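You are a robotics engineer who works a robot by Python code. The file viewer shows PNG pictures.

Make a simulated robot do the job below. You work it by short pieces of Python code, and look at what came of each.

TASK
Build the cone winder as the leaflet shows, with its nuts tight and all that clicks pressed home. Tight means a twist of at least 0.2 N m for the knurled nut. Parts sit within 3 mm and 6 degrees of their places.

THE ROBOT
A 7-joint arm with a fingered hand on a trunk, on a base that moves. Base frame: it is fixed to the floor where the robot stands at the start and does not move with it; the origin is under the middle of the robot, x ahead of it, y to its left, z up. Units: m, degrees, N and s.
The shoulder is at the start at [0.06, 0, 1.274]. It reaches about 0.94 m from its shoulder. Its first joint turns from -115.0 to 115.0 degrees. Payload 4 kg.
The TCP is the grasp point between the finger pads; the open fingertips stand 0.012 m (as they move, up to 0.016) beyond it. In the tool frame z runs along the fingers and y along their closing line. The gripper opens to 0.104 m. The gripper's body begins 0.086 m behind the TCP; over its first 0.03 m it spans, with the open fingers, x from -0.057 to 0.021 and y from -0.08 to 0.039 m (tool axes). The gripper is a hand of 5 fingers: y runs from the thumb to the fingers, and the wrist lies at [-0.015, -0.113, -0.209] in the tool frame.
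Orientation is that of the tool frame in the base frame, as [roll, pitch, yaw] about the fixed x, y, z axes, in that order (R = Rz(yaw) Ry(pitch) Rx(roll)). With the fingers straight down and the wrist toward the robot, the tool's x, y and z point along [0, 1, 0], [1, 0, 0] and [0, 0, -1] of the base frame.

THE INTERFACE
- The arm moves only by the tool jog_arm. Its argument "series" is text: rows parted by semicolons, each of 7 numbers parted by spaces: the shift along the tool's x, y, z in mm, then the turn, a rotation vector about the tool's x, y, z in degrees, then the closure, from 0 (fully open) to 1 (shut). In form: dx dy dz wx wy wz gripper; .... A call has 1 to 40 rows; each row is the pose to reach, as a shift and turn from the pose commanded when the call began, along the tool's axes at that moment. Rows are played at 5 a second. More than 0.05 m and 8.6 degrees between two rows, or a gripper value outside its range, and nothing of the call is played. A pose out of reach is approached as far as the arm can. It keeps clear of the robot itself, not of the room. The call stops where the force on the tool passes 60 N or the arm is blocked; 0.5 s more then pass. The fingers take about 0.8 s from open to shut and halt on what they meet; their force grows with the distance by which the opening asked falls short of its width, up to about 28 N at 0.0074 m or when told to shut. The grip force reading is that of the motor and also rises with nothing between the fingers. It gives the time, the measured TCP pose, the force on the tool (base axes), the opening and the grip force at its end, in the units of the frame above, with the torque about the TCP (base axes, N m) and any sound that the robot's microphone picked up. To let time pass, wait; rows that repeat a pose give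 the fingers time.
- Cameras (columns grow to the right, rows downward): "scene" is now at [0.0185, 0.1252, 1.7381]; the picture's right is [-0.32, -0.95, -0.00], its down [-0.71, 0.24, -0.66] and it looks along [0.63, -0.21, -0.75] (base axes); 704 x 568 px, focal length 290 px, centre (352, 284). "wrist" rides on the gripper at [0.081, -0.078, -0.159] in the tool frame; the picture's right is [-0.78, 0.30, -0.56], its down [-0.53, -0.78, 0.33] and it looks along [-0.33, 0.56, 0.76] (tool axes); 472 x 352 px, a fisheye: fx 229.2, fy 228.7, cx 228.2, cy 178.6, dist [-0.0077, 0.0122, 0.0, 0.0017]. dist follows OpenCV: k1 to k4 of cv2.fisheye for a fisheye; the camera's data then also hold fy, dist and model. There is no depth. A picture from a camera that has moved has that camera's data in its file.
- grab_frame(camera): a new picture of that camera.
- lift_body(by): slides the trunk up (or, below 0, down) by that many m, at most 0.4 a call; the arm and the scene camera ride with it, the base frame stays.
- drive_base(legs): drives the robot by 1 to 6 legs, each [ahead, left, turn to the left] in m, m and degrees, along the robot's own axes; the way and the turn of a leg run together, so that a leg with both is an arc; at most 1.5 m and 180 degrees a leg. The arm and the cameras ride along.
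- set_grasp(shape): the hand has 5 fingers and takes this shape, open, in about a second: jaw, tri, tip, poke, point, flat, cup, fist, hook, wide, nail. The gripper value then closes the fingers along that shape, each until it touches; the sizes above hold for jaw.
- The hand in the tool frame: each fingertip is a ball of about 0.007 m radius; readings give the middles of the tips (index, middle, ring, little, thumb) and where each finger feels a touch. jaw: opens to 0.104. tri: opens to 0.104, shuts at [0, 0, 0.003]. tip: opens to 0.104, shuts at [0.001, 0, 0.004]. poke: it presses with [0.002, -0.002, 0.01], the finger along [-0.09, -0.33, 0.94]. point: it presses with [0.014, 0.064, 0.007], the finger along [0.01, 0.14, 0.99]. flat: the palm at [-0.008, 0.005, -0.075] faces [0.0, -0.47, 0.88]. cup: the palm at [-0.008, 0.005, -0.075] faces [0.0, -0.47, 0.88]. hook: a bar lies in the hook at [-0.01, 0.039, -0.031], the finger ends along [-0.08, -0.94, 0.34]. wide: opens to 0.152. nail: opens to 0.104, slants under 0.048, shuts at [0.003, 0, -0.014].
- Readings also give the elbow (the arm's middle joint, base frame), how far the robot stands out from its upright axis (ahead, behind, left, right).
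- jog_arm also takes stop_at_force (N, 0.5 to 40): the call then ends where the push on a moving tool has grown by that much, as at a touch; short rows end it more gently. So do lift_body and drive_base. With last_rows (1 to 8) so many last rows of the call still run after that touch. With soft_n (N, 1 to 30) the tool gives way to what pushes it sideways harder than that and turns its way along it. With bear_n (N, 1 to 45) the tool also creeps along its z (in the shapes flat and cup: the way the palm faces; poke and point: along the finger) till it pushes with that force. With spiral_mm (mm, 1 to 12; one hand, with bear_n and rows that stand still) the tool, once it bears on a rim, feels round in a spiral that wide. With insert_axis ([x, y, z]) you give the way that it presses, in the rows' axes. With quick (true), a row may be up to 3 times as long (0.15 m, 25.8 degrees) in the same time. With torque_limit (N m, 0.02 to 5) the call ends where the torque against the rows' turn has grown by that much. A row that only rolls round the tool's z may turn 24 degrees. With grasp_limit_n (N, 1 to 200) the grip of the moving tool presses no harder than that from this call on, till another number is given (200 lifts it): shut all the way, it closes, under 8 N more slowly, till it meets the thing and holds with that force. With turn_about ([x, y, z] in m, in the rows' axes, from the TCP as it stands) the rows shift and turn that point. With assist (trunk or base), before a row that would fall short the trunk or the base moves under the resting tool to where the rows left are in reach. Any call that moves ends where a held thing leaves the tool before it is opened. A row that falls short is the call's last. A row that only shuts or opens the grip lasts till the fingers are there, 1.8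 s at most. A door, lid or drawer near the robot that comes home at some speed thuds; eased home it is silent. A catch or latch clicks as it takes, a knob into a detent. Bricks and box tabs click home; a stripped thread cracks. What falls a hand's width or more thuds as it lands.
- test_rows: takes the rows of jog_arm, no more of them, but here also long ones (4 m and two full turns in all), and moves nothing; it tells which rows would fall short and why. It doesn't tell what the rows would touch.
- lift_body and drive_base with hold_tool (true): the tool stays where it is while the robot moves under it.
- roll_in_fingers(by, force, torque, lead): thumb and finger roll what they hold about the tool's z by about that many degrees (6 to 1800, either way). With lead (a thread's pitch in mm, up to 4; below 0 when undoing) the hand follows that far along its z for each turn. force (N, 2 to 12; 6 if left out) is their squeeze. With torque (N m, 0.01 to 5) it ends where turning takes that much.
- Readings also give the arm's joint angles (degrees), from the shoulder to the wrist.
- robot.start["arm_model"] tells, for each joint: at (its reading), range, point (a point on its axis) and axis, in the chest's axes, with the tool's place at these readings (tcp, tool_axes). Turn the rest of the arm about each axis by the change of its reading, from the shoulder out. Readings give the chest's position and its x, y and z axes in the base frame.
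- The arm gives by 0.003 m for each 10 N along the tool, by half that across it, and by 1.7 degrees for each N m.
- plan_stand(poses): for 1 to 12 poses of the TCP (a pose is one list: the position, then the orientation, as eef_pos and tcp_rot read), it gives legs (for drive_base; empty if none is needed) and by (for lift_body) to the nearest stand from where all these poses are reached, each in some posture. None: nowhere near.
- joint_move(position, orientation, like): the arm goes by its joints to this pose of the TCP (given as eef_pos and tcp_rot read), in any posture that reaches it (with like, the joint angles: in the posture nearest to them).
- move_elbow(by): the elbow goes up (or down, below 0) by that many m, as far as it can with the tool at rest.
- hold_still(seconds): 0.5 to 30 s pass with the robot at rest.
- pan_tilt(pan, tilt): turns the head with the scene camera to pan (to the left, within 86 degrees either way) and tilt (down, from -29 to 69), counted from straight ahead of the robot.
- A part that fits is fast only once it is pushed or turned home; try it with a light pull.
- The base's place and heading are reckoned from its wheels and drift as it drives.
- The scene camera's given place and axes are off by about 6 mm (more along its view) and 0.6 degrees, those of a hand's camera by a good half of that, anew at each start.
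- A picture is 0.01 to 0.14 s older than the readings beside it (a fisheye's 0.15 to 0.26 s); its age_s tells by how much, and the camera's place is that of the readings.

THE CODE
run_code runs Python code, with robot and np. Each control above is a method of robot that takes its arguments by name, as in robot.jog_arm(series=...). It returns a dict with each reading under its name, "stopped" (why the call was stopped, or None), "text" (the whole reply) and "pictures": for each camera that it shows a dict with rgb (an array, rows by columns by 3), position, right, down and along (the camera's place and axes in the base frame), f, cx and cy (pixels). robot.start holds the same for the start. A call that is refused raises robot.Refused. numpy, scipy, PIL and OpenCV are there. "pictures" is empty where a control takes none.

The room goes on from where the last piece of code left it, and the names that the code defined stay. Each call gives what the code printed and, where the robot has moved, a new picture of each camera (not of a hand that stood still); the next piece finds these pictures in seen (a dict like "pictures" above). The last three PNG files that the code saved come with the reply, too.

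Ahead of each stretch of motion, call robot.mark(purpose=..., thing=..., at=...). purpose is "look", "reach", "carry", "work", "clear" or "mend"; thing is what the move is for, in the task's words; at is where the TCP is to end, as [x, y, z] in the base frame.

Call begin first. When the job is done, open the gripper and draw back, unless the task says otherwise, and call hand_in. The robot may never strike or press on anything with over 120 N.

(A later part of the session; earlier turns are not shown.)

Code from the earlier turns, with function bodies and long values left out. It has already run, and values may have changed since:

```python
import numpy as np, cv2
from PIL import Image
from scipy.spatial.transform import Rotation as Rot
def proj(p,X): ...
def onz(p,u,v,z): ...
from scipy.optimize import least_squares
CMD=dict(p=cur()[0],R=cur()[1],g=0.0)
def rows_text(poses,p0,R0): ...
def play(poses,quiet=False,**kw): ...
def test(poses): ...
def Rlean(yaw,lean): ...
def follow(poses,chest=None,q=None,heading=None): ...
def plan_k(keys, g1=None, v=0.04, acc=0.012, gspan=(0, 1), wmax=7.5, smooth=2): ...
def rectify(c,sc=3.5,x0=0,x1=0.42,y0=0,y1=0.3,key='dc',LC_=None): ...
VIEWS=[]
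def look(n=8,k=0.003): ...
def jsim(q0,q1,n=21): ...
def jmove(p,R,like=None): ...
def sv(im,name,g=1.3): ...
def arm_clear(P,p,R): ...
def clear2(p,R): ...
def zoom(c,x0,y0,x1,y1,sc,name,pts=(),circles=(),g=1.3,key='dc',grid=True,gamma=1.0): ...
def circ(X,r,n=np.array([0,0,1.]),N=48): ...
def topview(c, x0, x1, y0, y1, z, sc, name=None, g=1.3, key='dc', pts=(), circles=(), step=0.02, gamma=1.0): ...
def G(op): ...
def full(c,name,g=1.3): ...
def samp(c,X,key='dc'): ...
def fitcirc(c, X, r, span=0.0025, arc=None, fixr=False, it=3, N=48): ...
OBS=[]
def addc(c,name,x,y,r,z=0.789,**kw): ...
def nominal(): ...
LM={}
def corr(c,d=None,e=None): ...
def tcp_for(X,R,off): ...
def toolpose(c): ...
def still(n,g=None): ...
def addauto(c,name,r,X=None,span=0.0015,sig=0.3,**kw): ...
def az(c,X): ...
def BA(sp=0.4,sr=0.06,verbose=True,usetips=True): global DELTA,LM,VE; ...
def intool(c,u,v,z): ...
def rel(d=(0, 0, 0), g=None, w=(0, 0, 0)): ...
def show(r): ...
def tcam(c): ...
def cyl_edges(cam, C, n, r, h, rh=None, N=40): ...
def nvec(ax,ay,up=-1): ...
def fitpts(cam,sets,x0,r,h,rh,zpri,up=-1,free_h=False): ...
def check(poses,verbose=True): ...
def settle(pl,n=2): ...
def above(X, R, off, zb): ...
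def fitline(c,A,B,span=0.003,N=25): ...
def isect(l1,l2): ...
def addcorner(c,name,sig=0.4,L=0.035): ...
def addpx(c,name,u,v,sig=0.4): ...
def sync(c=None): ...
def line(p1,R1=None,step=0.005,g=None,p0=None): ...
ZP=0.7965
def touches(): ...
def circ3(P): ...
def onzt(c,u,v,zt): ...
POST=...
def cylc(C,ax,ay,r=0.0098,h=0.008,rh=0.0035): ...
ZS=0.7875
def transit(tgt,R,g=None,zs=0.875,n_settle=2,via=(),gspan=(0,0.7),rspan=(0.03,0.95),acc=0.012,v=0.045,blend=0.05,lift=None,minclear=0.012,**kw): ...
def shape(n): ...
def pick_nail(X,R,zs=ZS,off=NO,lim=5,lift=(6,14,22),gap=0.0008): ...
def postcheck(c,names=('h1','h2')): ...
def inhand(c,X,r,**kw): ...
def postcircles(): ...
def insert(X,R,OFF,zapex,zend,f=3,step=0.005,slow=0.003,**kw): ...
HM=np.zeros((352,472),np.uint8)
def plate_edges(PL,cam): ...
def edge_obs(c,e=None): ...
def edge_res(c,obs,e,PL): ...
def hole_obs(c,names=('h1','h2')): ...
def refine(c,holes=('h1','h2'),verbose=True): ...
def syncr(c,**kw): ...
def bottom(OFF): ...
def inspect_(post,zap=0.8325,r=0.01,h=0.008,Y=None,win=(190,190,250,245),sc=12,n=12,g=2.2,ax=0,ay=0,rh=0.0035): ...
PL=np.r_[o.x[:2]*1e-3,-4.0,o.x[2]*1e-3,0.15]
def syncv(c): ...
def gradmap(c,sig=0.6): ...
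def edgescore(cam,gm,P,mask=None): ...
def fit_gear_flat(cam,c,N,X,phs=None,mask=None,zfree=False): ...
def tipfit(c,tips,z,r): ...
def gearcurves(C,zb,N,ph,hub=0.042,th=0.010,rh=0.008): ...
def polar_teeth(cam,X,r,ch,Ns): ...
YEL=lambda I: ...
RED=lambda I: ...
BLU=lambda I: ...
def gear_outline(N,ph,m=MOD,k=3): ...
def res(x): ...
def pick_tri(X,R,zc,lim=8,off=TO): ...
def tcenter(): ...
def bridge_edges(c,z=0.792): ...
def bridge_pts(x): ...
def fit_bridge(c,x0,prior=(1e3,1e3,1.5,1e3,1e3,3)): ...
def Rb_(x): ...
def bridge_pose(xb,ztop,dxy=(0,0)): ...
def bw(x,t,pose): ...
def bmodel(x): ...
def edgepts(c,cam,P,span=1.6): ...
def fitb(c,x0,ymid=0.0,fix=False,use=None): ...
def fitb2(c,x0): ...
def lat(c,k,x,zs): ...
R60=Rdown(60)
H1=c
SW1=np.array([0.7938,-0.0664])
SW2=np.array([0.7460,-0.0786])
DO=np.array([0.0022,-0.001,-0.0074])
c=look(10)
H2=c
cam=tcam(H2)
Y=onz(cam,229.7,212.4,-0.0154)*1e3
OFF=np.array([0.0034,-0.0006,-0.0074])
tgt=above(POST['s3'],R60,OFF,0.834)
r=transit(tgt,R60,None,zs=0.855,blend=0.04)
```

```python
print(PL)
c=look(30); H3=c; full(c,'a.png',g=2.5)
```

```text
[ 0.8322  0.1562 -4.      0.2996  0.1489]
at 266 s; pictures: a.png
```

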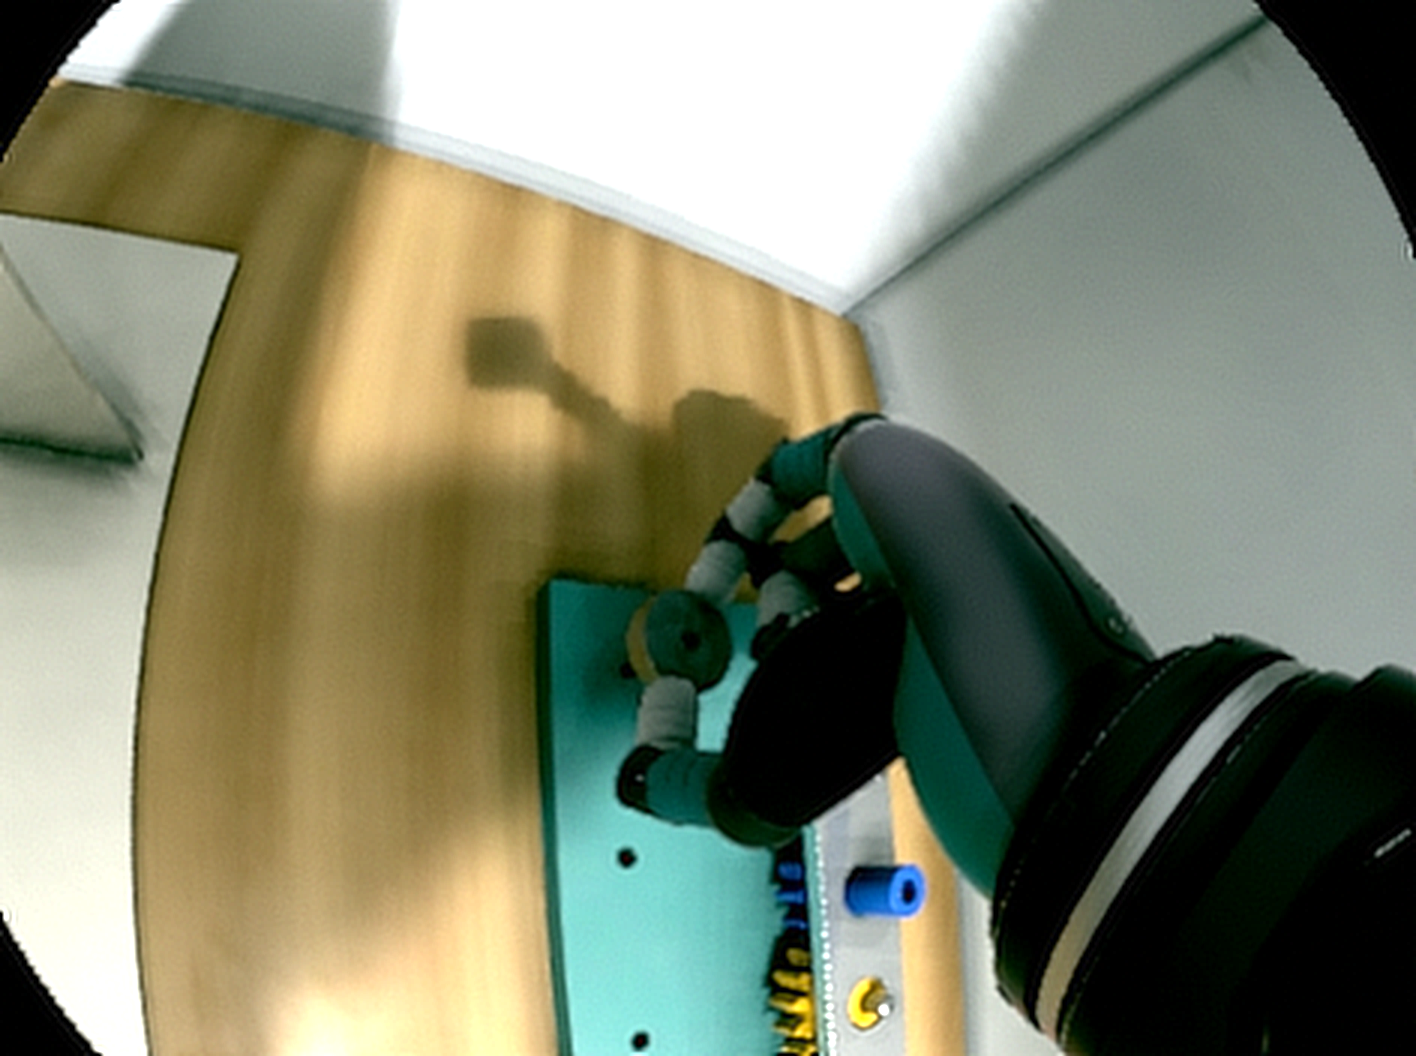

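```python
def blob(c,u,v,rad=7,rw=5):
    I=c['avg'].mean(2) if c['avg'].ndim==3 else c['avg']
    Is=cv2.GaussianBlur(I.astype(np.float32),(0,0),1.2); u0,v0=int(round(u)),int(round(v))
    sub=Is[max(v0-rad,0):v0+rad+1,max(u0-rad,0):u0+rad+1]; j,i=np.unravel_index(sub.argmin(),sub.shape); u,v=max(u0-rad,0)+i,max(v0-rad,0)+j
    yy,xx=np.mgrid[:I.shape[0],:I.shape[1]]
    for k in range(3):
        d=np.hypot(xx-u,yy-v); ring=(d>rw)&(d<rw+2); A=np.stack([np.ones(ring.sum()),xx[ring]-u,yy[ring]-v],1); co=np.linalg.lstsq(A,I[ring],rcond=None)[0]
        m=d<=rw; w=np.clip(1-I[m]/(co[0]+co[1]*(xx[m]-u)+co[2]*(yy[m]-v))-0.1,0,None); u,v=(w@xx[m])/w.sum(),(w@yy[m])/w.sum()
    return u,v
def refine_pts(c,obs,sp=(1.2,1.2,1.0),sr=0.15,edges=True):
    eo=edge_obs(c) if edges else []
    def res(e):
        cc=corr(c,None,e); return np.r_[edge_res(c,eo,e,PL)/0.6 if eo else [],np.ravel([(proj(cc,X)-[u,v])/s for X,u,v,s in obs]),e[:3]/np.array(sp),e[3:]/sr]
    o=least_squares(res,np.zeros(6),loss='soft_l1'); e=o.x; c['e']=e; cc=corr(c,None,e)
    p,R=toolpose(c); Re=Rot.from_rotvec(np.radians(e[3:])).as_matrix(); pc=corr(c)['position']; p2=pc+e[:3]*1e-3+Re@(p-pc); c['tp']=(p2,Re@R)
    print('refine_pts',len(eo),e.round(2),[(proj(cc,X)-[u,v]).round(1) for X,u,v,s in obs],'tcp shift',((p2-p)*1e3).round(1)); return cc
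def holes(c):
    cc=corr(c); o=[]
    for n in ('h1','h2'):
        u,v=proj(cc,LM[n])
        if 6<u<465 and 6<v<349 and not HM[int(v),int(u)]: o.append((LM[n],*blob(c,u,v),0.25))
    return o
ob=holes(H3); print(ob, LM['h1'],LM['h2'])
cc0=corr(H3); print(proj(cc0,LM['h1']),proj(cc0,LM['h2']))
ub=proj(cc0,np.r_[POST['a1'],0.8465]); print(ub,blob(H3,*ub,rad=4,rw=4))
cc=refine_pts(H3,ob+[(np.r_[POST['a1'],0.8465],*blob(H3,*ub,rad=4,rw=4),0.6)])
p,R=H3['tp']; print('post in tool',(R.T@(np.r_[POST['s3'],0.8225]-p)*1e3).round(1))
cs=[circ(np.r_[POST['s3'],z],0.003) for z in (ZP,0.8225)]
ims=[zoom(cc,200,190,250,235,9,None,g=3,gamma=0.7,circles=cs+[p+v@R.T for v in cylc(Yk,ax,0,r=0.0147,h=0.008,rh=0.0033)]) for Yk,ax in ((Y,0),(Y+[-0.3,-0.3,0],-5),(Y+[-0.3,-0.3,0],-10))]
Image.fromarray(np.vstack([np.hstack(ims),np.hstack([zoom(cc,200,190,250,235,9,None,g=3,gamma=0.7),zoom(tcam(H2),200,190,250,235,9,None,g=2,gamma=0.7),ims[0]])])).save('a.png')
```

```text
[(array([0.7806, 0.1601, 0.7962]), np.float64(212.95311653325865), np.float64(346.5588518053367), 0.25)] [0.7853 0.222  0.7961] [0.7806 0.1601 0.7962]
[209.234  284.4016] [213.6187 345.7617]
[303.8791 295.0656] (np.float64(302.49635577204185), np.float64(297.22732395571285))
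refine_pts 0 [ 0.17  1.02  0.92  0.   -0.04  0.05] [array([-0. ,  0.1]), array([ 0.5, -0.9])] tcp shift [0.3 1.1 1. ]
post in tool [-1.3  1.2  2.5]
at 266 s; pictures: a.png
```

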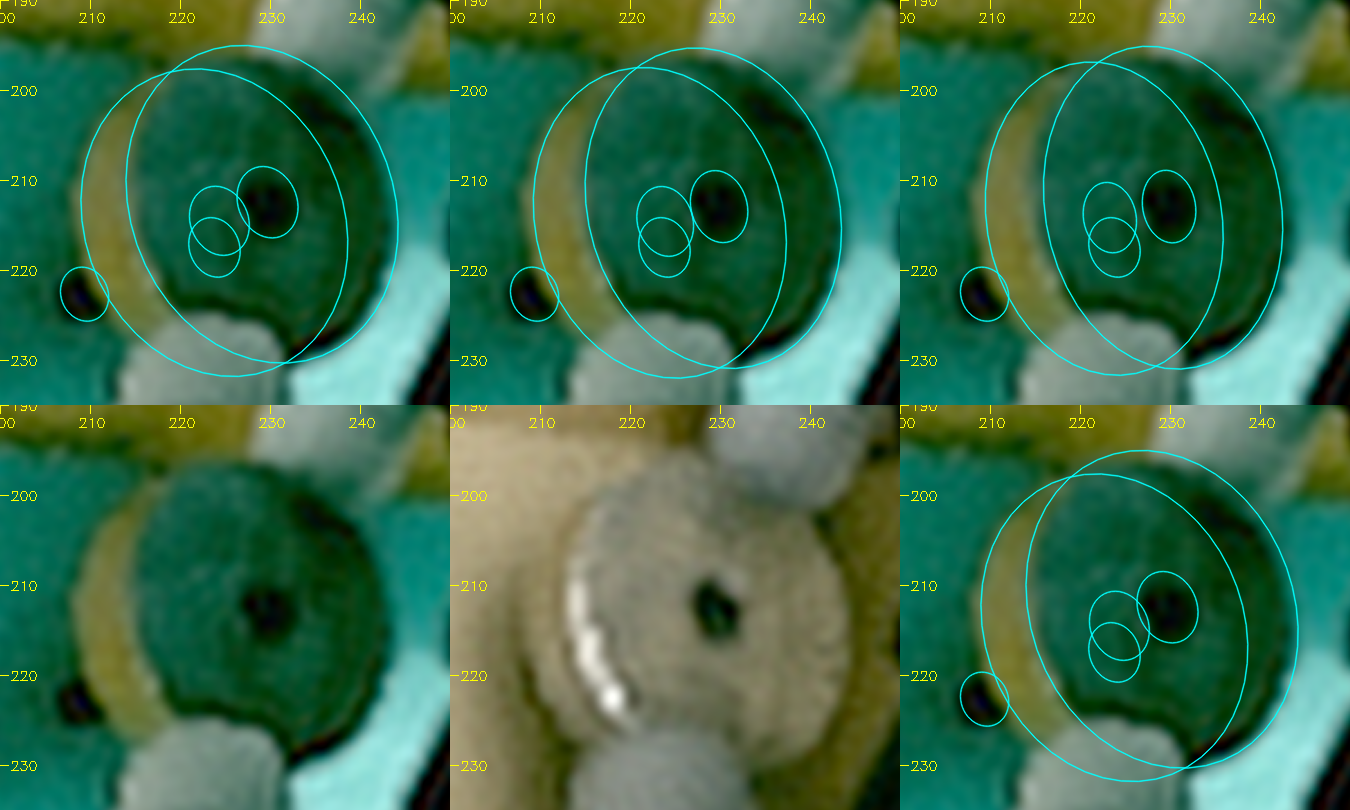

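```python
ob=ob+[(LM['h1'],*blob(H3,209,285),0.25),(np.r_[POST['s3'],ZP],208.9,222.8,0.5),(np.r_[POST['a1'],0.8465],302.5,297.2,0.8)]
cc=refine_pts(H3,ob); p,R=H3['tp']; print('post in tool',(R.T@(np.r_[POST['s3'],0.8225]-p)*1e3).round(1))
CMD['p'],CMD['R']=p.copy(),R.copy()
OFF=np.array([0.0038,-0.0008,-0.0074])
r=insert(POST['s3'],R60,OFF,0.8245,ZP+0.0005,f=2.5)
c=look(16); H4=c; Image.fromarray(zoom(tcam(c),185,185,255,255,10,None,g=3,gamma=0.7,circles=cylc(Y,0,0,r=0.0147,h=0.008,rh=0.0033))).save('a.png')
```

```text
refine_pts 0 [ 0.3   0.96  0.96  0.04 -0.05 -0.01] [array([-0.1,  0.1]), array([0., 0.]), array([ 0.2, -0.2]), array([ 0.4, -1. ])] tcp shift [0.4 1.1 1.1]
post in tool [-1.1  1.1  2.5]
{'stopped': "stopped in row 7: the force on the tool changed by as much as was asked; the commanded pose now lies on the row's line, as far along as the tool got", 'clock': 267.7, 'eef_pos': [0.7993, 0.2802, 0.8182], 'tcp_rot': [-179.8, 0.2, 150.0], 'contact_force': [-0.5, -0.2, -0.7], 'torque': [0.02, 0.02, 0.02], 'opening': 0.0236, 'gripper_force': 6.4}
bottom z 0.8256
fingertips: [[0.0031, 0.0182, -0.0138], [-0.0087, -0.0026, -0.0586], [-0.0245, -0.0047, -0.0654], [-0.0372, -0.0044, -0.0712], [0.0008, -0.0208, -0.0149]]
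touch: [[0.0024, 0.013, -0.0125], -, -, -, [0.0028, -0.0144, -0.0137]]
joint angles: [-7.5, 83.9, 40.5, 50.9, -21.8, 25.9, -41.0]
stopped in row 7: the force on the tool changed by as much as was asked; the commanded pose now lies on the row's line, as far along as the tool got
at 268 s; pictures: scene, wrist, a.png
```

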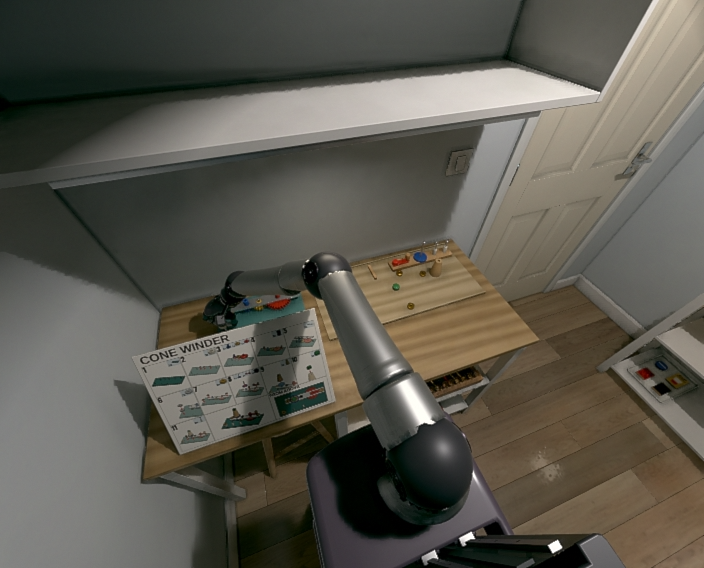

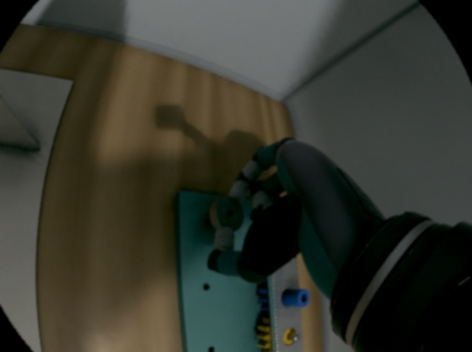

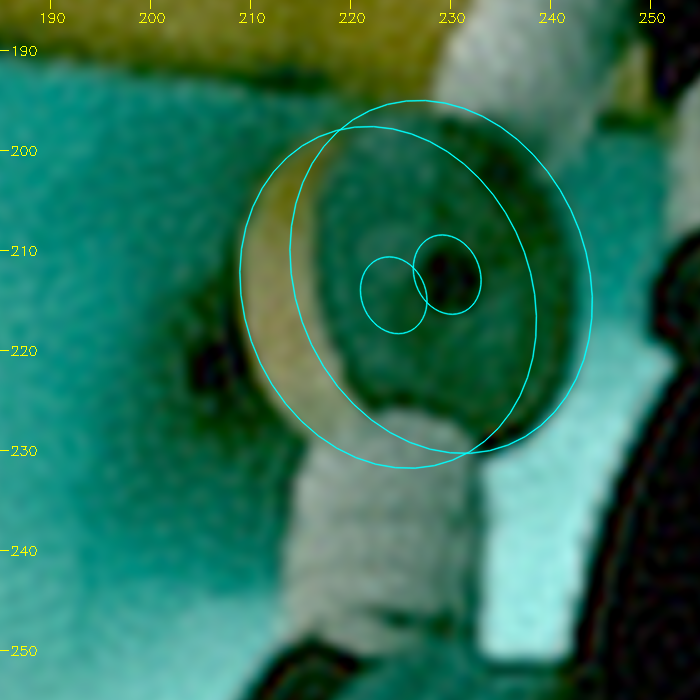

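```python
def holes(c,names=('h1','h2')):
    cc=corr(c); o=[]
    for n in names:
        u,v=proj(cc,LM[n])
        if 6<u<465 and 6<v<347: o.append((LM[n],*blob(c,u,v,rad=5),0.25))
    return o
def hubobs(c,n='a1'):
    X=np.r_[POST[n],0.8465]; return [(X,*blob(c,*proj(corr(c),X),rad=4,rw=4),0.8)]
cc=refine_pts(H4,holes(H4)+hubobs(H4)); p,R=H4['tp']; print('post in tool',(R.T@(np.r_[POST['s3'],0.8235]-p)*1e3).round(1),p)
cs=[circ(np.r_[POST['s3'],z],0.003) for z in (ZP,0.8225)]
ims=[zoom(cc,198,190,248,235,9,None,g=3,gamma=0.7,circles=cs+[p+v@R.T for v in cylc(Yk,ax,0,r=0.0147,h=0.008,rh=0.0033)]) for Yk,ax in ((Y+[-0.3,-0.3,0],-7),(Y+[-0.3,-0.3,0],-11),(Y+[-0.3,-0.3,0],-15))]
Image.fromarray(np.hstack(ims)).save('a.png')
print(LM.keys()); print([(o[1],o[2],o[3]) for o in OBS if 's3' in o[1]])
```

```text
refine_pts 0 [-0.23  0.44  0.19 -0.    0.    0.04] [array([-0.1,  0. ]), array([ 0.5, -0.8])] tcp shift [-0.3  0.5  0.2]
post in tool [ 4.6 -1.8 -4.7] [0.7991 0.2818 0.8188]
dict_keys(['bh3', 'bh4', 'bh5', 'conefoot', 'n1', 'n2', 'n3', 'sp1', 'sp1foot', 'sp2', 'ww2', 'ww3', 'a1foot', 'a3foot', 'a3top', 'cBL', 'cBR', 'cFL', 'h1', 'h2', 's1top', 'red', 's3top', 'sw1', 'sw2', 'ww1', 'a1top', 'a2top', 's2top', 'a2foot', 's1foot', 's2foot', 's3foot', 'blue', 'yel', 'bh1', 'bh2'])
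[('s3top', 22.8, 74), ('s3top', 107.2, 158.6), ('s3top', 156.5, 21.2), ('s3foot', 147.6, 39.6), ('s3foot', 25.3, 87.5)]
at 268 s; pictures: a.png
```

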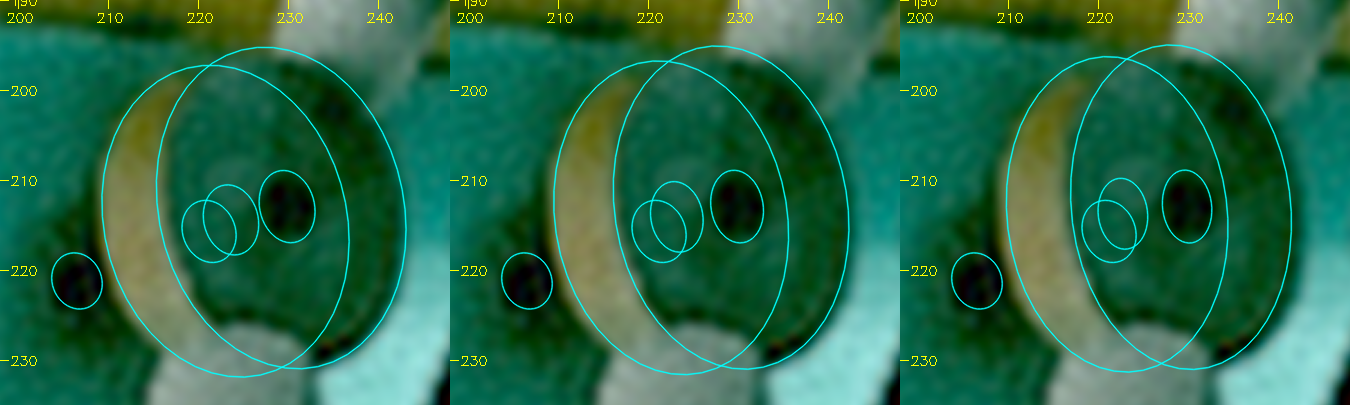

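```python
sync(H4); CMD['R']=R60
r=play([rel((0.8,-0.4,0)),rel((1.6,-0.7,0)),rel((1.6,-0.7,0)),rel((1.6,-0.7,0))],bear_n=3); show(r); CMD['R']=R60
c=look(16); H5=c; cc=refine_pts(c,holes(c)+hubobs(c)); p,R=c['tp']; print('post in tool',(R.T@(np.r_[POST['s3'],0.8235]-p)*1e3).round(1),p)
Image.fromarray(zoom(tcam(c),185,185,255,255,10,None,g=3,gamma=0.7,circles=cylc(Y,0,0,r=0.0147,h=0.008,rh=0.0033))).save('a.png')
```

```text
{'stopped': None, 'clock': 268.9, 'eef_pos': [0.7974, 0.2805, 0.8139], 'tcp_rot': [-179.8, 0.2, 150.0], 'contact_force': [0.2, -0.1, -0.5], 'torque': [-0.03, -0.02, 0.03], 'opening': 0.0235, 'gripper_force': 5.5}
mean force: [0.2, -0.02, 0.18]
fingertips: [[0.0031, 0.0182, -0.0138], [-0.0087, -0.0026, -0.0586], [-0.0245, -0.0047, -0.0654], [-0.0372, -0.0044, -0.0712], [0.0021, -0.0206, -0.0144]]
touch: [[0.0026, 0.0127, -0.0127], -, -, -, [0.0043, -0.0152, -0.0143]]
joint angles: [-7.5, 84.3, 40.4, 51.0, -21.8, 25.5, -41.1]
refine_pts 1 [ 0.93 -0.55  0.24 -0.04  0.    0.02] [array([0. , 0.1]), array([ 1.5, -0.8])] tcp shift [ 0.9 -0.6  0.2]
post in tool [  4.6  -1.1 -10. ] [0.7987 0.2813 0.8135]
at 269 s; pictures: scene, wrist, a.png
```

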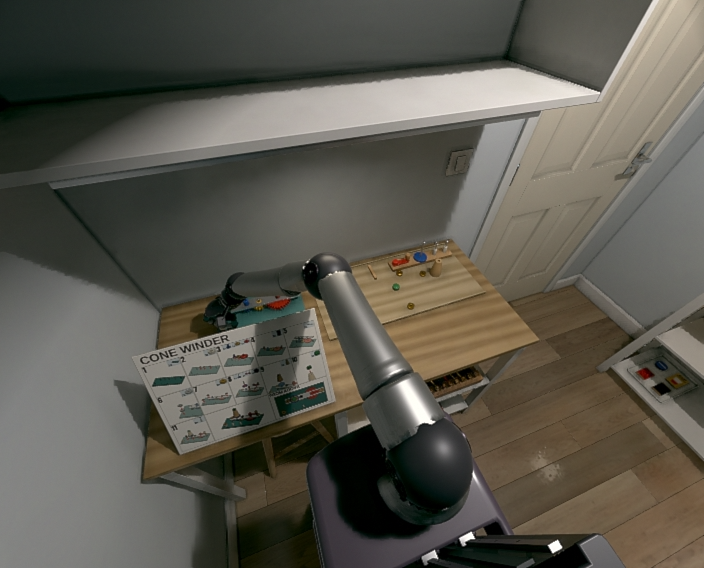

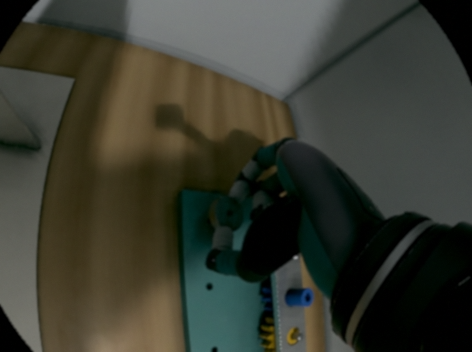

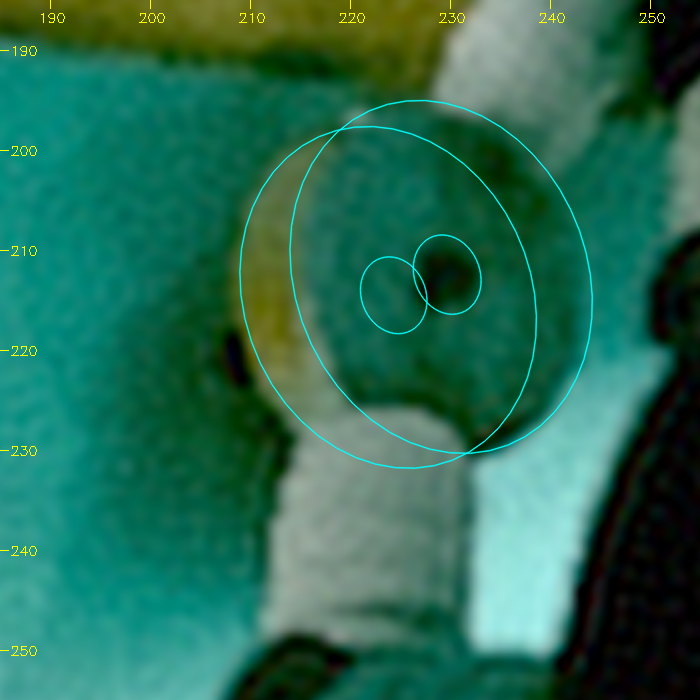

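```python
CMD['p']=H5['tp'][0].copy()
tgt=CMD['p'].copy(); tgt[2]=ZP-0.0074+0.0003
r=play(line(tgt,R60,0.005)+[(tgt,R60,1.0)],stop_at_force=3.5); show(r)
c=look(16); H6=c; cc=refine_pts(c,holes(c)+hubobs(c)); p,R=c['tp']; print('post in tool',(R.T@(np.r_[POST['s3'],0.8235]-p)*1e3).round(1),p)
Image.fromarray(zoom(cc,185,175,265,255,10,None,g=3,gamma=0.7,circles=[circ(np.r_[POST['s3'],z],0.003) for z in (ZP+0.008,0.8225)])).save('a.png')
```

```text
{'stopped': "stopped in row 4: the force on the tool changed by as much as was asked; the commanded pose now lies on the row's line, as far along as the tool got", 'clock': 270.2, 'eef_pos': [0.7983, 0.2816, 0.8037], 'tcp_rot': [-179.8, 0.2, 150.0], 'contact_force': [0.7, -0.7, -0.3], 'torque': [0.0, -0.01, 0.0], 'opening': 0.0232, 'gripper_force': 6.2}
fingertips: [[0.0031, 0.0182, -0.0138], [-0.0087, -0.0026, -0.0586], [-0.0245, -0.0047, -0.0654], [-0.0372, -0.0044, -0.0712], [0.0021, -0.0206, -0.0144]]
touch: [[0.0015, 0.0127, -0.0128], -, -, -, [0.003, -0.0151, -0.0139]]
joint angles: [-7.8, 85.6, 40.5, 50.1, -21.8, 25.1, -41.8]
stopped in row 4: the force on the tool changed by as much as was asked; the commanded pose now lies on the row's line, as far along as the tool got
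refine_pts 0 [-0.69  0.91 -0.12  0.01  0.03  0.05] [array([-0.1,  0. ]), array([ 0.3, -0.8])] tcp shift [-0.8  1.  -0.2]
post in tool [  3.1  -1.5 -20.5] [0.7976 0.2823 0.803 ]
at 270 s; pictures: scene, wrist, a.png
```

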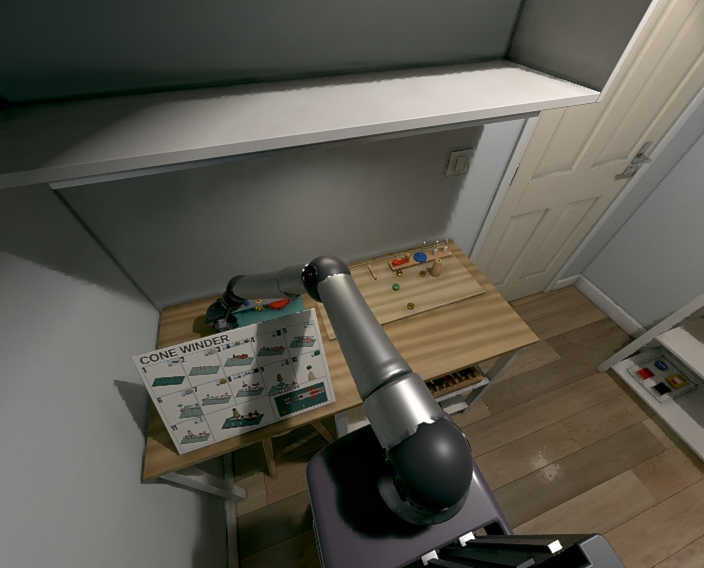

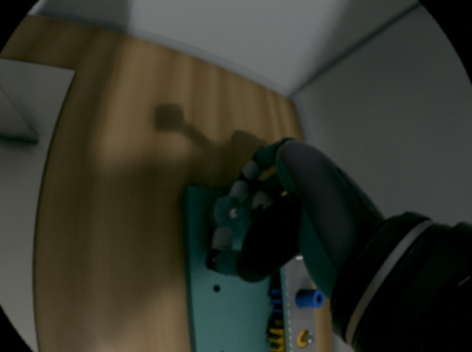

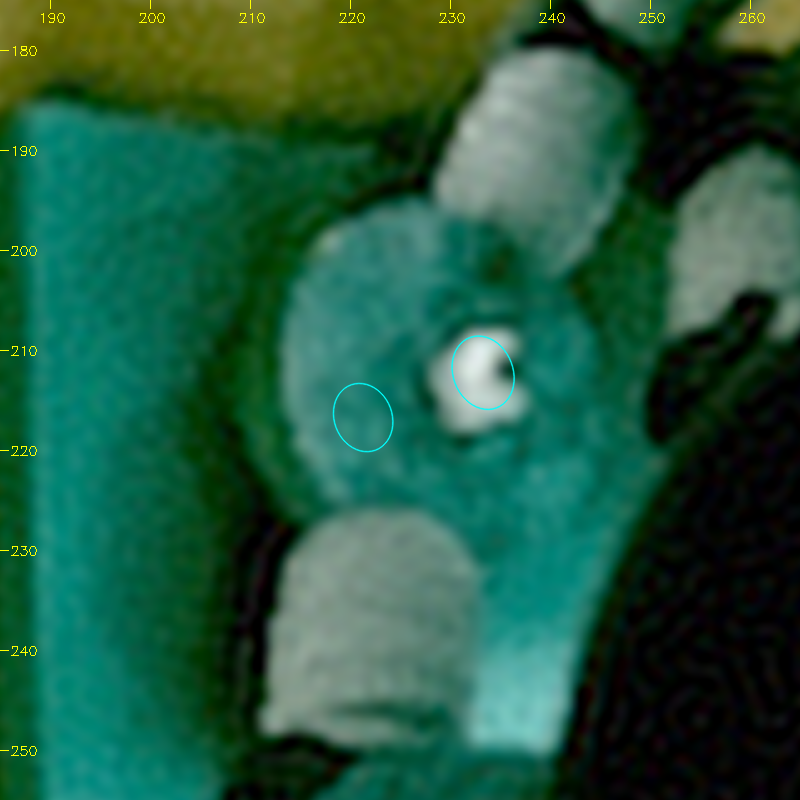

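```python
robot.mark(purpose='clear',thing='steel disc',at=[0.798,0.282,0.855])
CMD['R']=R60; p0=CMD['p'].copy()
r=play(still(2,G(0.039))+[(p0+[0,0,0.008],R60,G(0.039)),(p0+[0,0,0.022],R60,G(0.039))],quiet=True); print(r['text'].count('sound'),r.get('sound'))
c=look(12); H7=c
robot.mark(purpose='reach',thing='steel disc',at=[float(v) for v in above(SW2,R60,DO,ZS)])
r=transit(above(SW2,R60,DO,ZS+0.024),R60,G(0.039),zs=0.855,blend=0.04)
c=look(10); H8=c; cc=corr(c)
X2,r2,e2=fitcirc(cc,np.r_[SW2,0.7955],0.0147,arc=(-90,110),fixr=True); print(X2,e2,toolpose(c)[0])
Image.fromarray(np.hstack([zoom(corr(H7),180,180,260,260,8,None,g=3,gamma=0.7),zoom(cc,180,180,260,260,8,None,g=1.8,circles=[circ(X2,0.0147),circ(X2,0.0033),circ(X2-[0,0,.008],0.0147)])])).save('a.png')
```

```text
0 None
rows 13 leaflet clear 0.032 ik err 0.0001 q [ 40.  84.  51.  72. -25.  34. -73.]
{'stopped': None, 'clock': 276.0, 'eef_pos': [0.7467, -0.08, 0.8055], 'tcp_rot': [-179.9, 0.2, 150.0], 'contact_force': [0.7, -1.5, 0.5], 'torque': [0.01, 0.01, 0.04], 'opening': 0.0405, 'gripper_force': 0.1}
[39.6, 82.9, 49.8, 72.4, -22.9, 33.4, -73.9]
[ 0.7476 -0.0775  0.7955] 0.12502809479913893 [ 0.7471 -0.079   0.8059]
at 276 s; pictures: scene, wrist, a.png
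```

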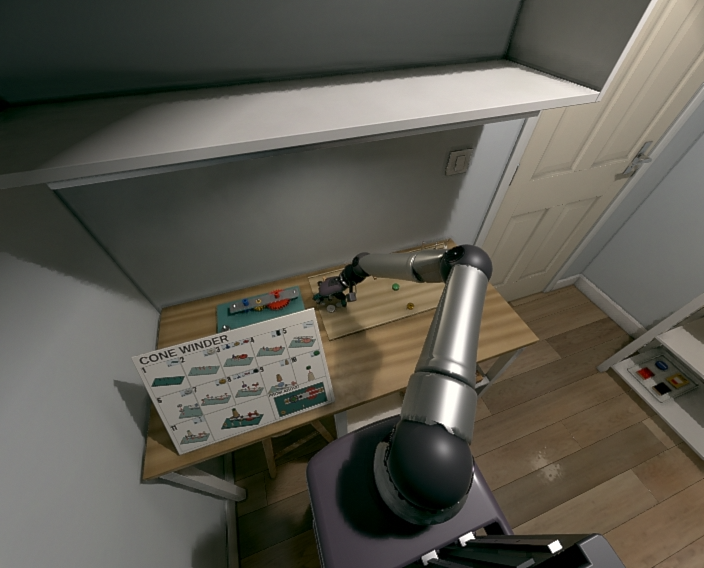

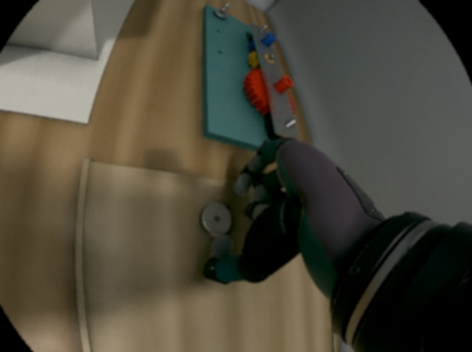

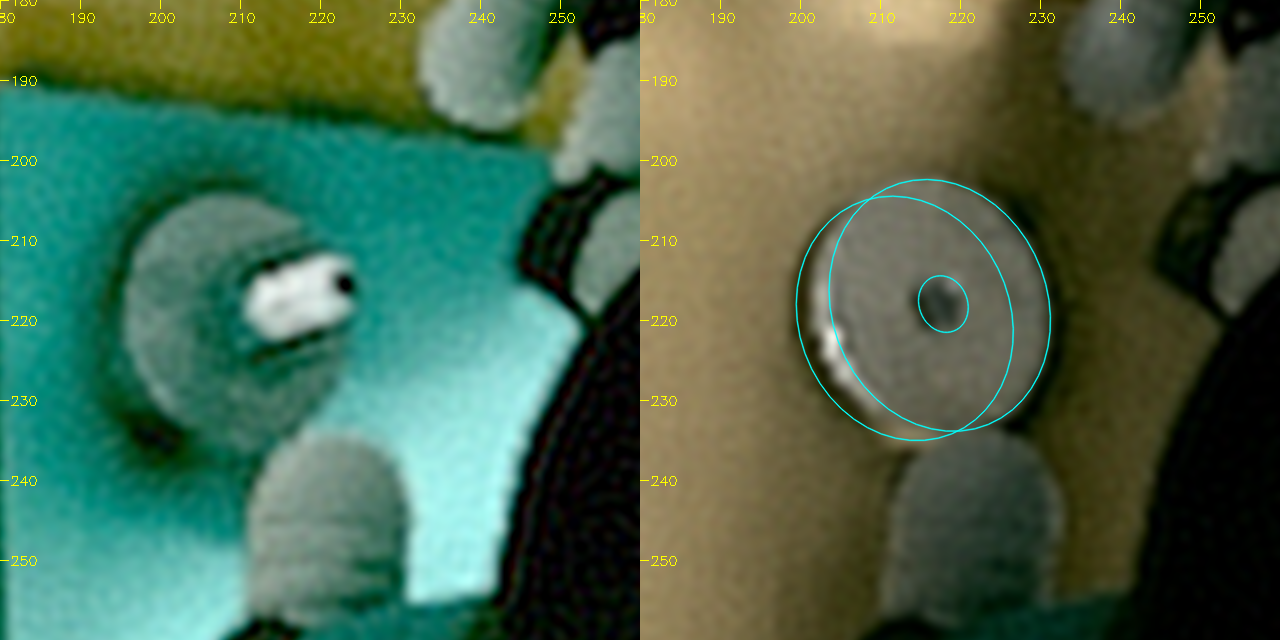

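```python
cc=refine_pts(H7,holes(H7)+hubobs(H7)); print('disc1',fitcirc(cc,np.r_[POST['s3'],ZP+0.008],0.0147,arc=(100,260),fixr=True),POST['s3'])
sync(H8); SW2=X2[:2].copy(); DO=np.array([0.003,-0.001,-0.0074])
r=pick_nail(SW2,R60,ZS,DO,lim=6,lift=None); m=tcenter()
assert 0.02<r['opening']<0.028
tgt=above(POST['s3'],R60,OFF,0.838)
robot.mark(purpose='carry',thing='steel disc',at=[float(v) for v in above(POST['s3'],R60,OFF,ZP+0.009)])
r=transit(tgt,R60,None,zs=0.855,blend=0.035,acc=0.008); tcenter()
c=look(24); H9=c; cc=refine_pts(c,holes(c)+hubobs(c)); p,R=c['tp']; print('post in tool',(R.T@(np.r_[POST['s3'],0.8235]-p)*1e3).round(1),p)
Image.fromarray(np.hstack([zoom(cc,185,185,255,255,10,None,g=3,gamma=0.7),zoom(cc,185,185,255,255,10,None,g=3,gamma=0.7,circles=[circ(np.r_[POST['s3'],ZP+0.008],0.0147)]+[p+v@R.T for v in cylc(Y,0,0,r=0.0147,h=0.008,rh=0.0033)])])).save('a.png')
```

```text
refine_pts 0 [-0.13  1.57 -0.25  0.08  0.02 -0.  ] [array([0.1, 0. ]), array([-0.2, -0. ]), array([ 0.2, -0.8])] tcp shift [-0.2  1.8 -0.2]
disc1 (array([0.7932, 0.2824, 0.8045]), 0.0147, np.float64(0.13257296869191693)) [0.7942 0.2826]
[0.7507, -0.0788, 0.7815] [-0.3, -0.1, 1.4] [[0.005, 0.0231, -0.0076], None, None, None, None] None
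{'stopped': None, 'clock': 279.7, 'eef_pos': [0.751, -0.0792, 0.7815], 'tcp_rot': [-179.9, 0.1, 149.8], 'contact_force': [-0.3, -0.9, 4.1], 'torque': [0.02, -0.02, 0.03], 'opening': 0.023, 'gripper_force': 5.5}
mean force: [0.27, 0.62, 2.33]
fingertips: [[0.0033, 0.0178, -0.0141], [-0.0084, -0.0025, -0.0555], [-0.0254, -0.0064, -0.0634], [-0.036, -0.0081, -0.069], [0.0022, -0.02, -0.0152]]
touch: [[0.0029, 0.0128, -0.011], -, -, -, [0.0015, -0.0143, -0.0133]]
joint angles: [38.4, 86.4, 49.4, 69.1, -23.3, 33.2, -75.5]
touch mid [  2.2  -0.7 -12.1]
rows 15 leaflet clear 0.034 ik err 0.0001 q [ -8.  82.  40.  52. -20.  26. -41.]
{'stopped': None, 'clock': 284.1, 'eef_pos': [0.7984, 0.281, 0.8279], 'tcp_rot': [-179.8, 0.1, 150.0], 'contact_force': [-0.2, 1.0, -0.2], 'torque': [0.01, -0.02, -0.02], 'opening': 0.0224, 'gripper_force': 5.8}
[-8.0, 82.0, 38.4, 52.3, -18.2, 25.5, -42.2]
touch mid [  2.3  -0.9 -12.4]
refine_pts 1 [ 0.22 -0.14  0.46 -0.04 -0.04  0.03] [array([-0. ,  0.1]), array([ 0.3, -0.8])] tcp shift [ 0.3 -0.2  0.5]
post in tool [ 2.1 -1.4  4.9] [0.7967 0.2827 0.8284]
at 284 s; pictures: scene, wrist, a.png
```

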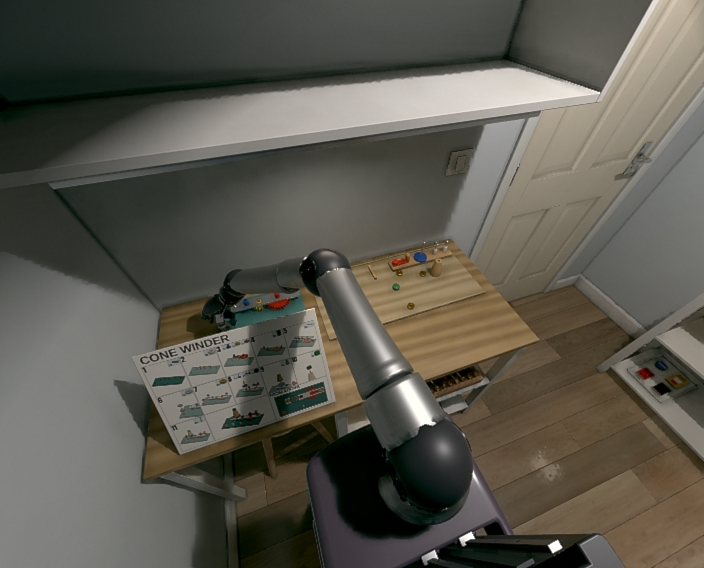

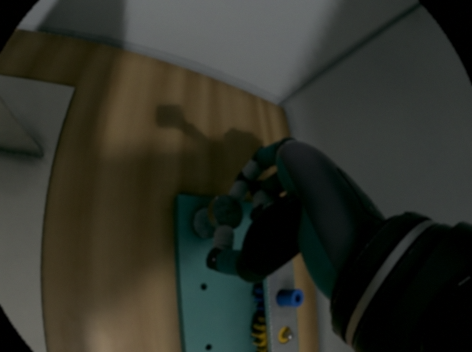

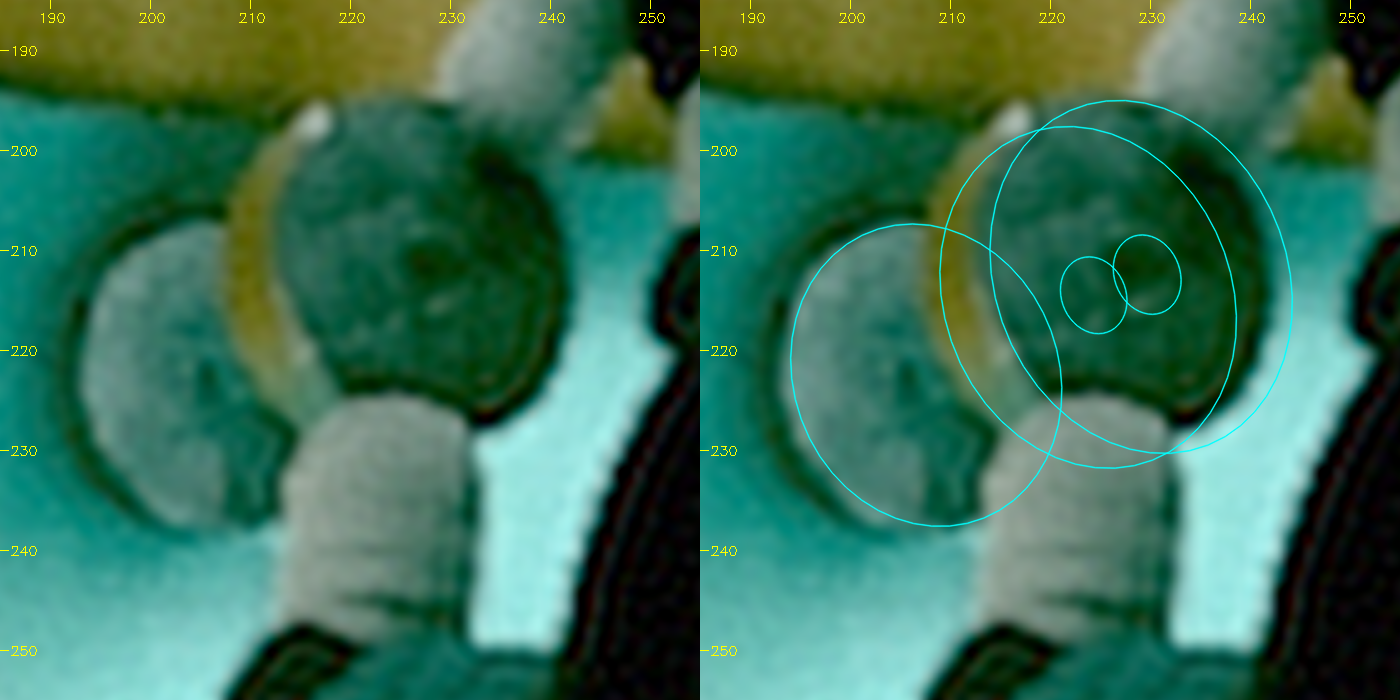

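```python
POST['s3']=np.array([0.7933,0.2826])
def fitcyl(c,Y0,r,h,arcs_top,arcs_bot,ax0=0,prior=(1e3,1e3,0.5,6),span=1.8):
    cam=tcam(c)
    def mod(x):
        n=nvec(x[3],0); a=np.cross([0,1,0],n); a/=np.linalg.norm(a); a*=np.sign(a[0]); b=np.array([0,1.,0]); C=np.array(x[:3])*1e-3; o=[]
        for arcs,dz in ((arcs_top,0),(arcs_bot,h)):
            for a0,a1 in arcs:
                t=np.radians(np.linspace(a0,a1,max(4,int(abs(a1-a0)/6))))[:,None]; o.append(C-n*dz+r*(np.cos(t)*a+np.sin(t)*b))
        return o
    x0=np.r_[Y0,ax0]; x=x0.copy()
    for it in range(4):
        E=[edgepts(c,cam,P,span) for P in mod(x)]
        o=least_squares(lambda x:np.r_[np.concatenate([((proj(cam,P)-e)*n).sum(1)/0.4 for P,(e,n) in zip(mod(x),E)]),(x-x0)/np.array(prior)],x,loss='cauchy'); x=o.x
    return x,mod(x)
ims=[]
for v,Y0 in ((H3,[4,-1.1,-15.4]),(H9,[5.8,-0.8,-15.0])):
    x,m=fitcyl(v,Y0,0.0145,0.008,[(-50,30),(140,230)],[(-60,30)]); print(x.round(2))
    ims.append(zoom(tcam(v),195,185,255,240,11,None,g=3,gamma=0.7,pts=np.vstack(m)))
Image.fromarray(np.hstack(ims)).save('a.png'); xd2=x
```

```text
[  4.4   -1.77 -16.09  -2.74]
[  6.77  -1.86 -17.16  -1.29]
at 284 s; pictures: a.png
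```

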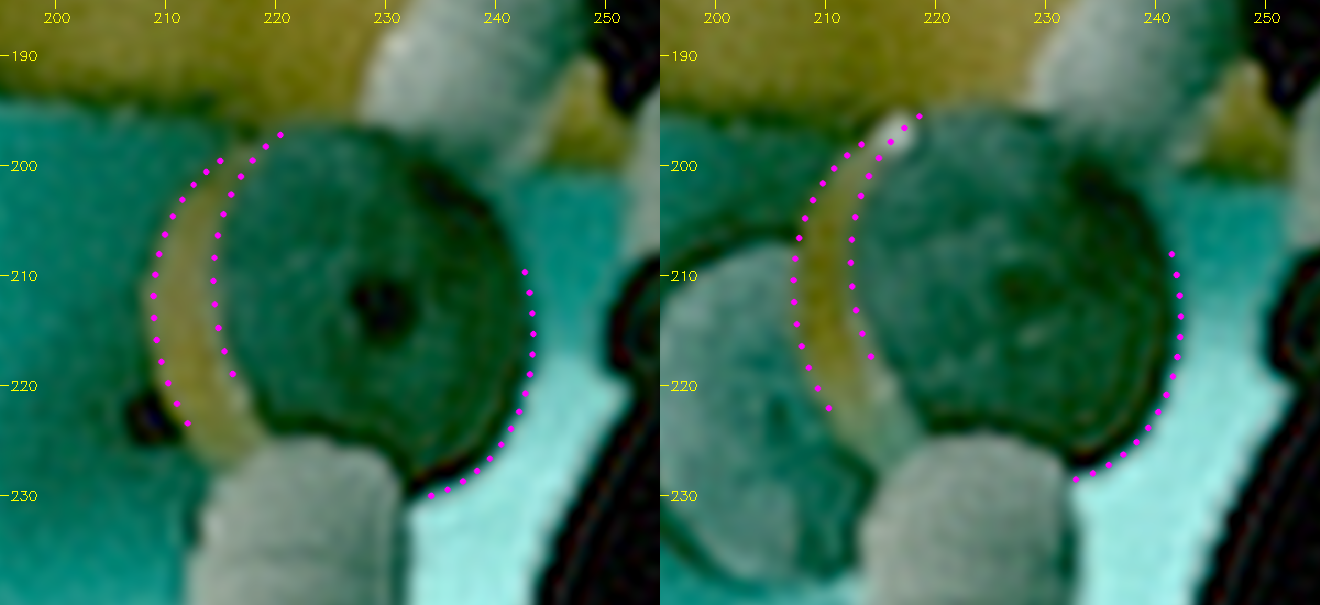

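```python
CMD['p'],CMD['R']=H9['tp'][0].copy(),H9['tp'][1].copy()
OFF=np.array([0.0055,-0.0008,-0.007])
r=insert(POST['s3'],R60,OFF,0.826,ZP+0.009,f=3)
c=look(16); H10=c; cc=refine_pts(c,holes(c)+hubobs(c)); p,R=c['tp']; print('post in tool',(R.T@(np.r_[POST['s3'],0.8235]-p)*1e3).round(1),p)
Image.fromarray(zoom(cc,185,175,265,255,10,None,g=3,gamma=0.7,circles=[circ(np.r_[POST['s3'],z],0.003) for z in (ZP+0.008,0.8225)])).save('a.png')
```

```text
{'stopped': None, 'clock': 286.7, 'eef_pos': [0.7996, 0.2788, 0.7982], 'tcp_rot': [-179.8, 0.1, 150.0], 'contact_force': [-0.3, -0.7, -0.4], 'torque': [0.0, -0.02, 0.0], 'opening': 0.0228, 'gripper_force': 6.2}
bottom z 0.8052
fingertips: [[0.0033, 0.0178, -0.0141], [-0.0093, -0.0023, -0.0593], [-0.0259, -0.0043, -0.0643], [-0.0369, -0.0063, -0.0717], [0.0022, -0.02, -0.0152]]
touch: [[0.0017, 0.0134, -0.0117], -, -, -, [0.0024, -0.0149, -0.0141]]
joint angles: [-8.4, 86.0, 38.9, 49.2, -18.4, 25.0, -44.3]
refine_pts 0 [ 0.2   0.14  0.99 -0.03 -0.05  0.04] [array([-0.,  0.]), array([ 1.7, -0.9])] tcp shift [0.3 0.1 1.1]
post in tool [  7.7  -1.1 -25.7] [0.8005 0.2796 0.7978]
at 287 s; pictures: scene, wrist, a.png
```

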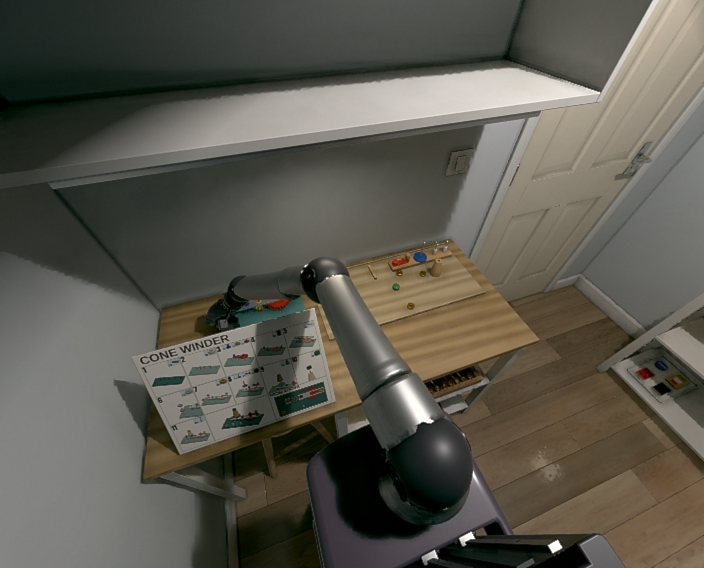

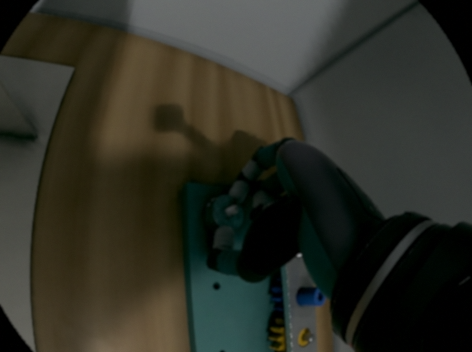

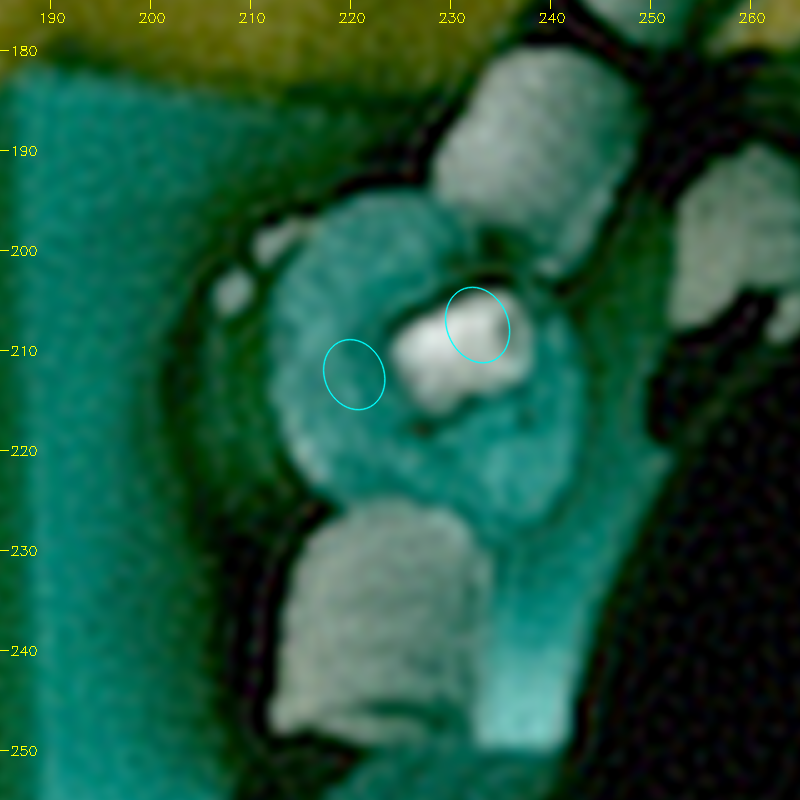

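```python
names={id(v):k for k,v in globals().items() if isinstance(v,dict) and 'dc' in v and k not in('c','cc','cam','v','T')}
def best(X,n=6,minang=0):
    o=[]
    for v in VIEWS:
        if 'dc' not in v: continue
        cc=corr(v); u=proj(cc,X); d=np.linalg.norm(X-cc['position'])
        if 15<u[0]<457 and 15<u[1]<337 and not HM[int(u[1]),int(u[0])] and (X-cc['position'])@cc['along']>0.3*d: o.append((d,names.get(id(v),'?'),v,u))
    o.sort(key=lambda t:t[0]); return o[:n]
def sheet(X,name,size=0.035,n=6,px=330,g=1.6,cs=(),cols=4,views=None):
    ims=[]
    for d,nm,v,u in (best(np.array(X),n) if views is None else [(np.linalg.norm(np.array(X)-corr(v)['position']),names.get(id(v),'?'),v,proj(corr(v),np.array(X))) for v in views]):
        h=size*229/d; im=zoom(corr(v,None,v.get('e')),u[0]-h,u[1]-h,u[0]+h,u[1]+h,px/2/h,None,g=g,gamma=0.8,circles=cs); im=cv2.resize(im,(px,px))
        dv=np.array(X)-corr(v)['position']; cv2.putText(im,'%s d%.2f el%.0f'%(nm,d,np.degrees(np.arcsin(-dv[2]/d))),(5,px-8),0,0.55,(255,255,255),1); ims.append(im)
    while len(ims)%cols: ims.append(np.zeros((px,px,3),np.uint8))
    im=np.vstack([np.hstack(ims[i:i+cols]) for i in range(0,len(ims),cols)])
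    if name: Image.fromarray(im).save(name)
    return im
Image.fromarray(np.vstack([sheet(LM[k]-[0,0,0.005],None,size=0.025,n=4) for k in('n1','n2','n3')])).save('a.png'); print([LM[k] for k in('n1','n2','n3')])
```

```text
[array([ 0.8056, -0.3877,  0.8001]), array([ 0.7675, -0.4725,  0.8005]), array([ 0.6442, -0.3464,  0.7999])]
at 287 s; pictures: a.png
```

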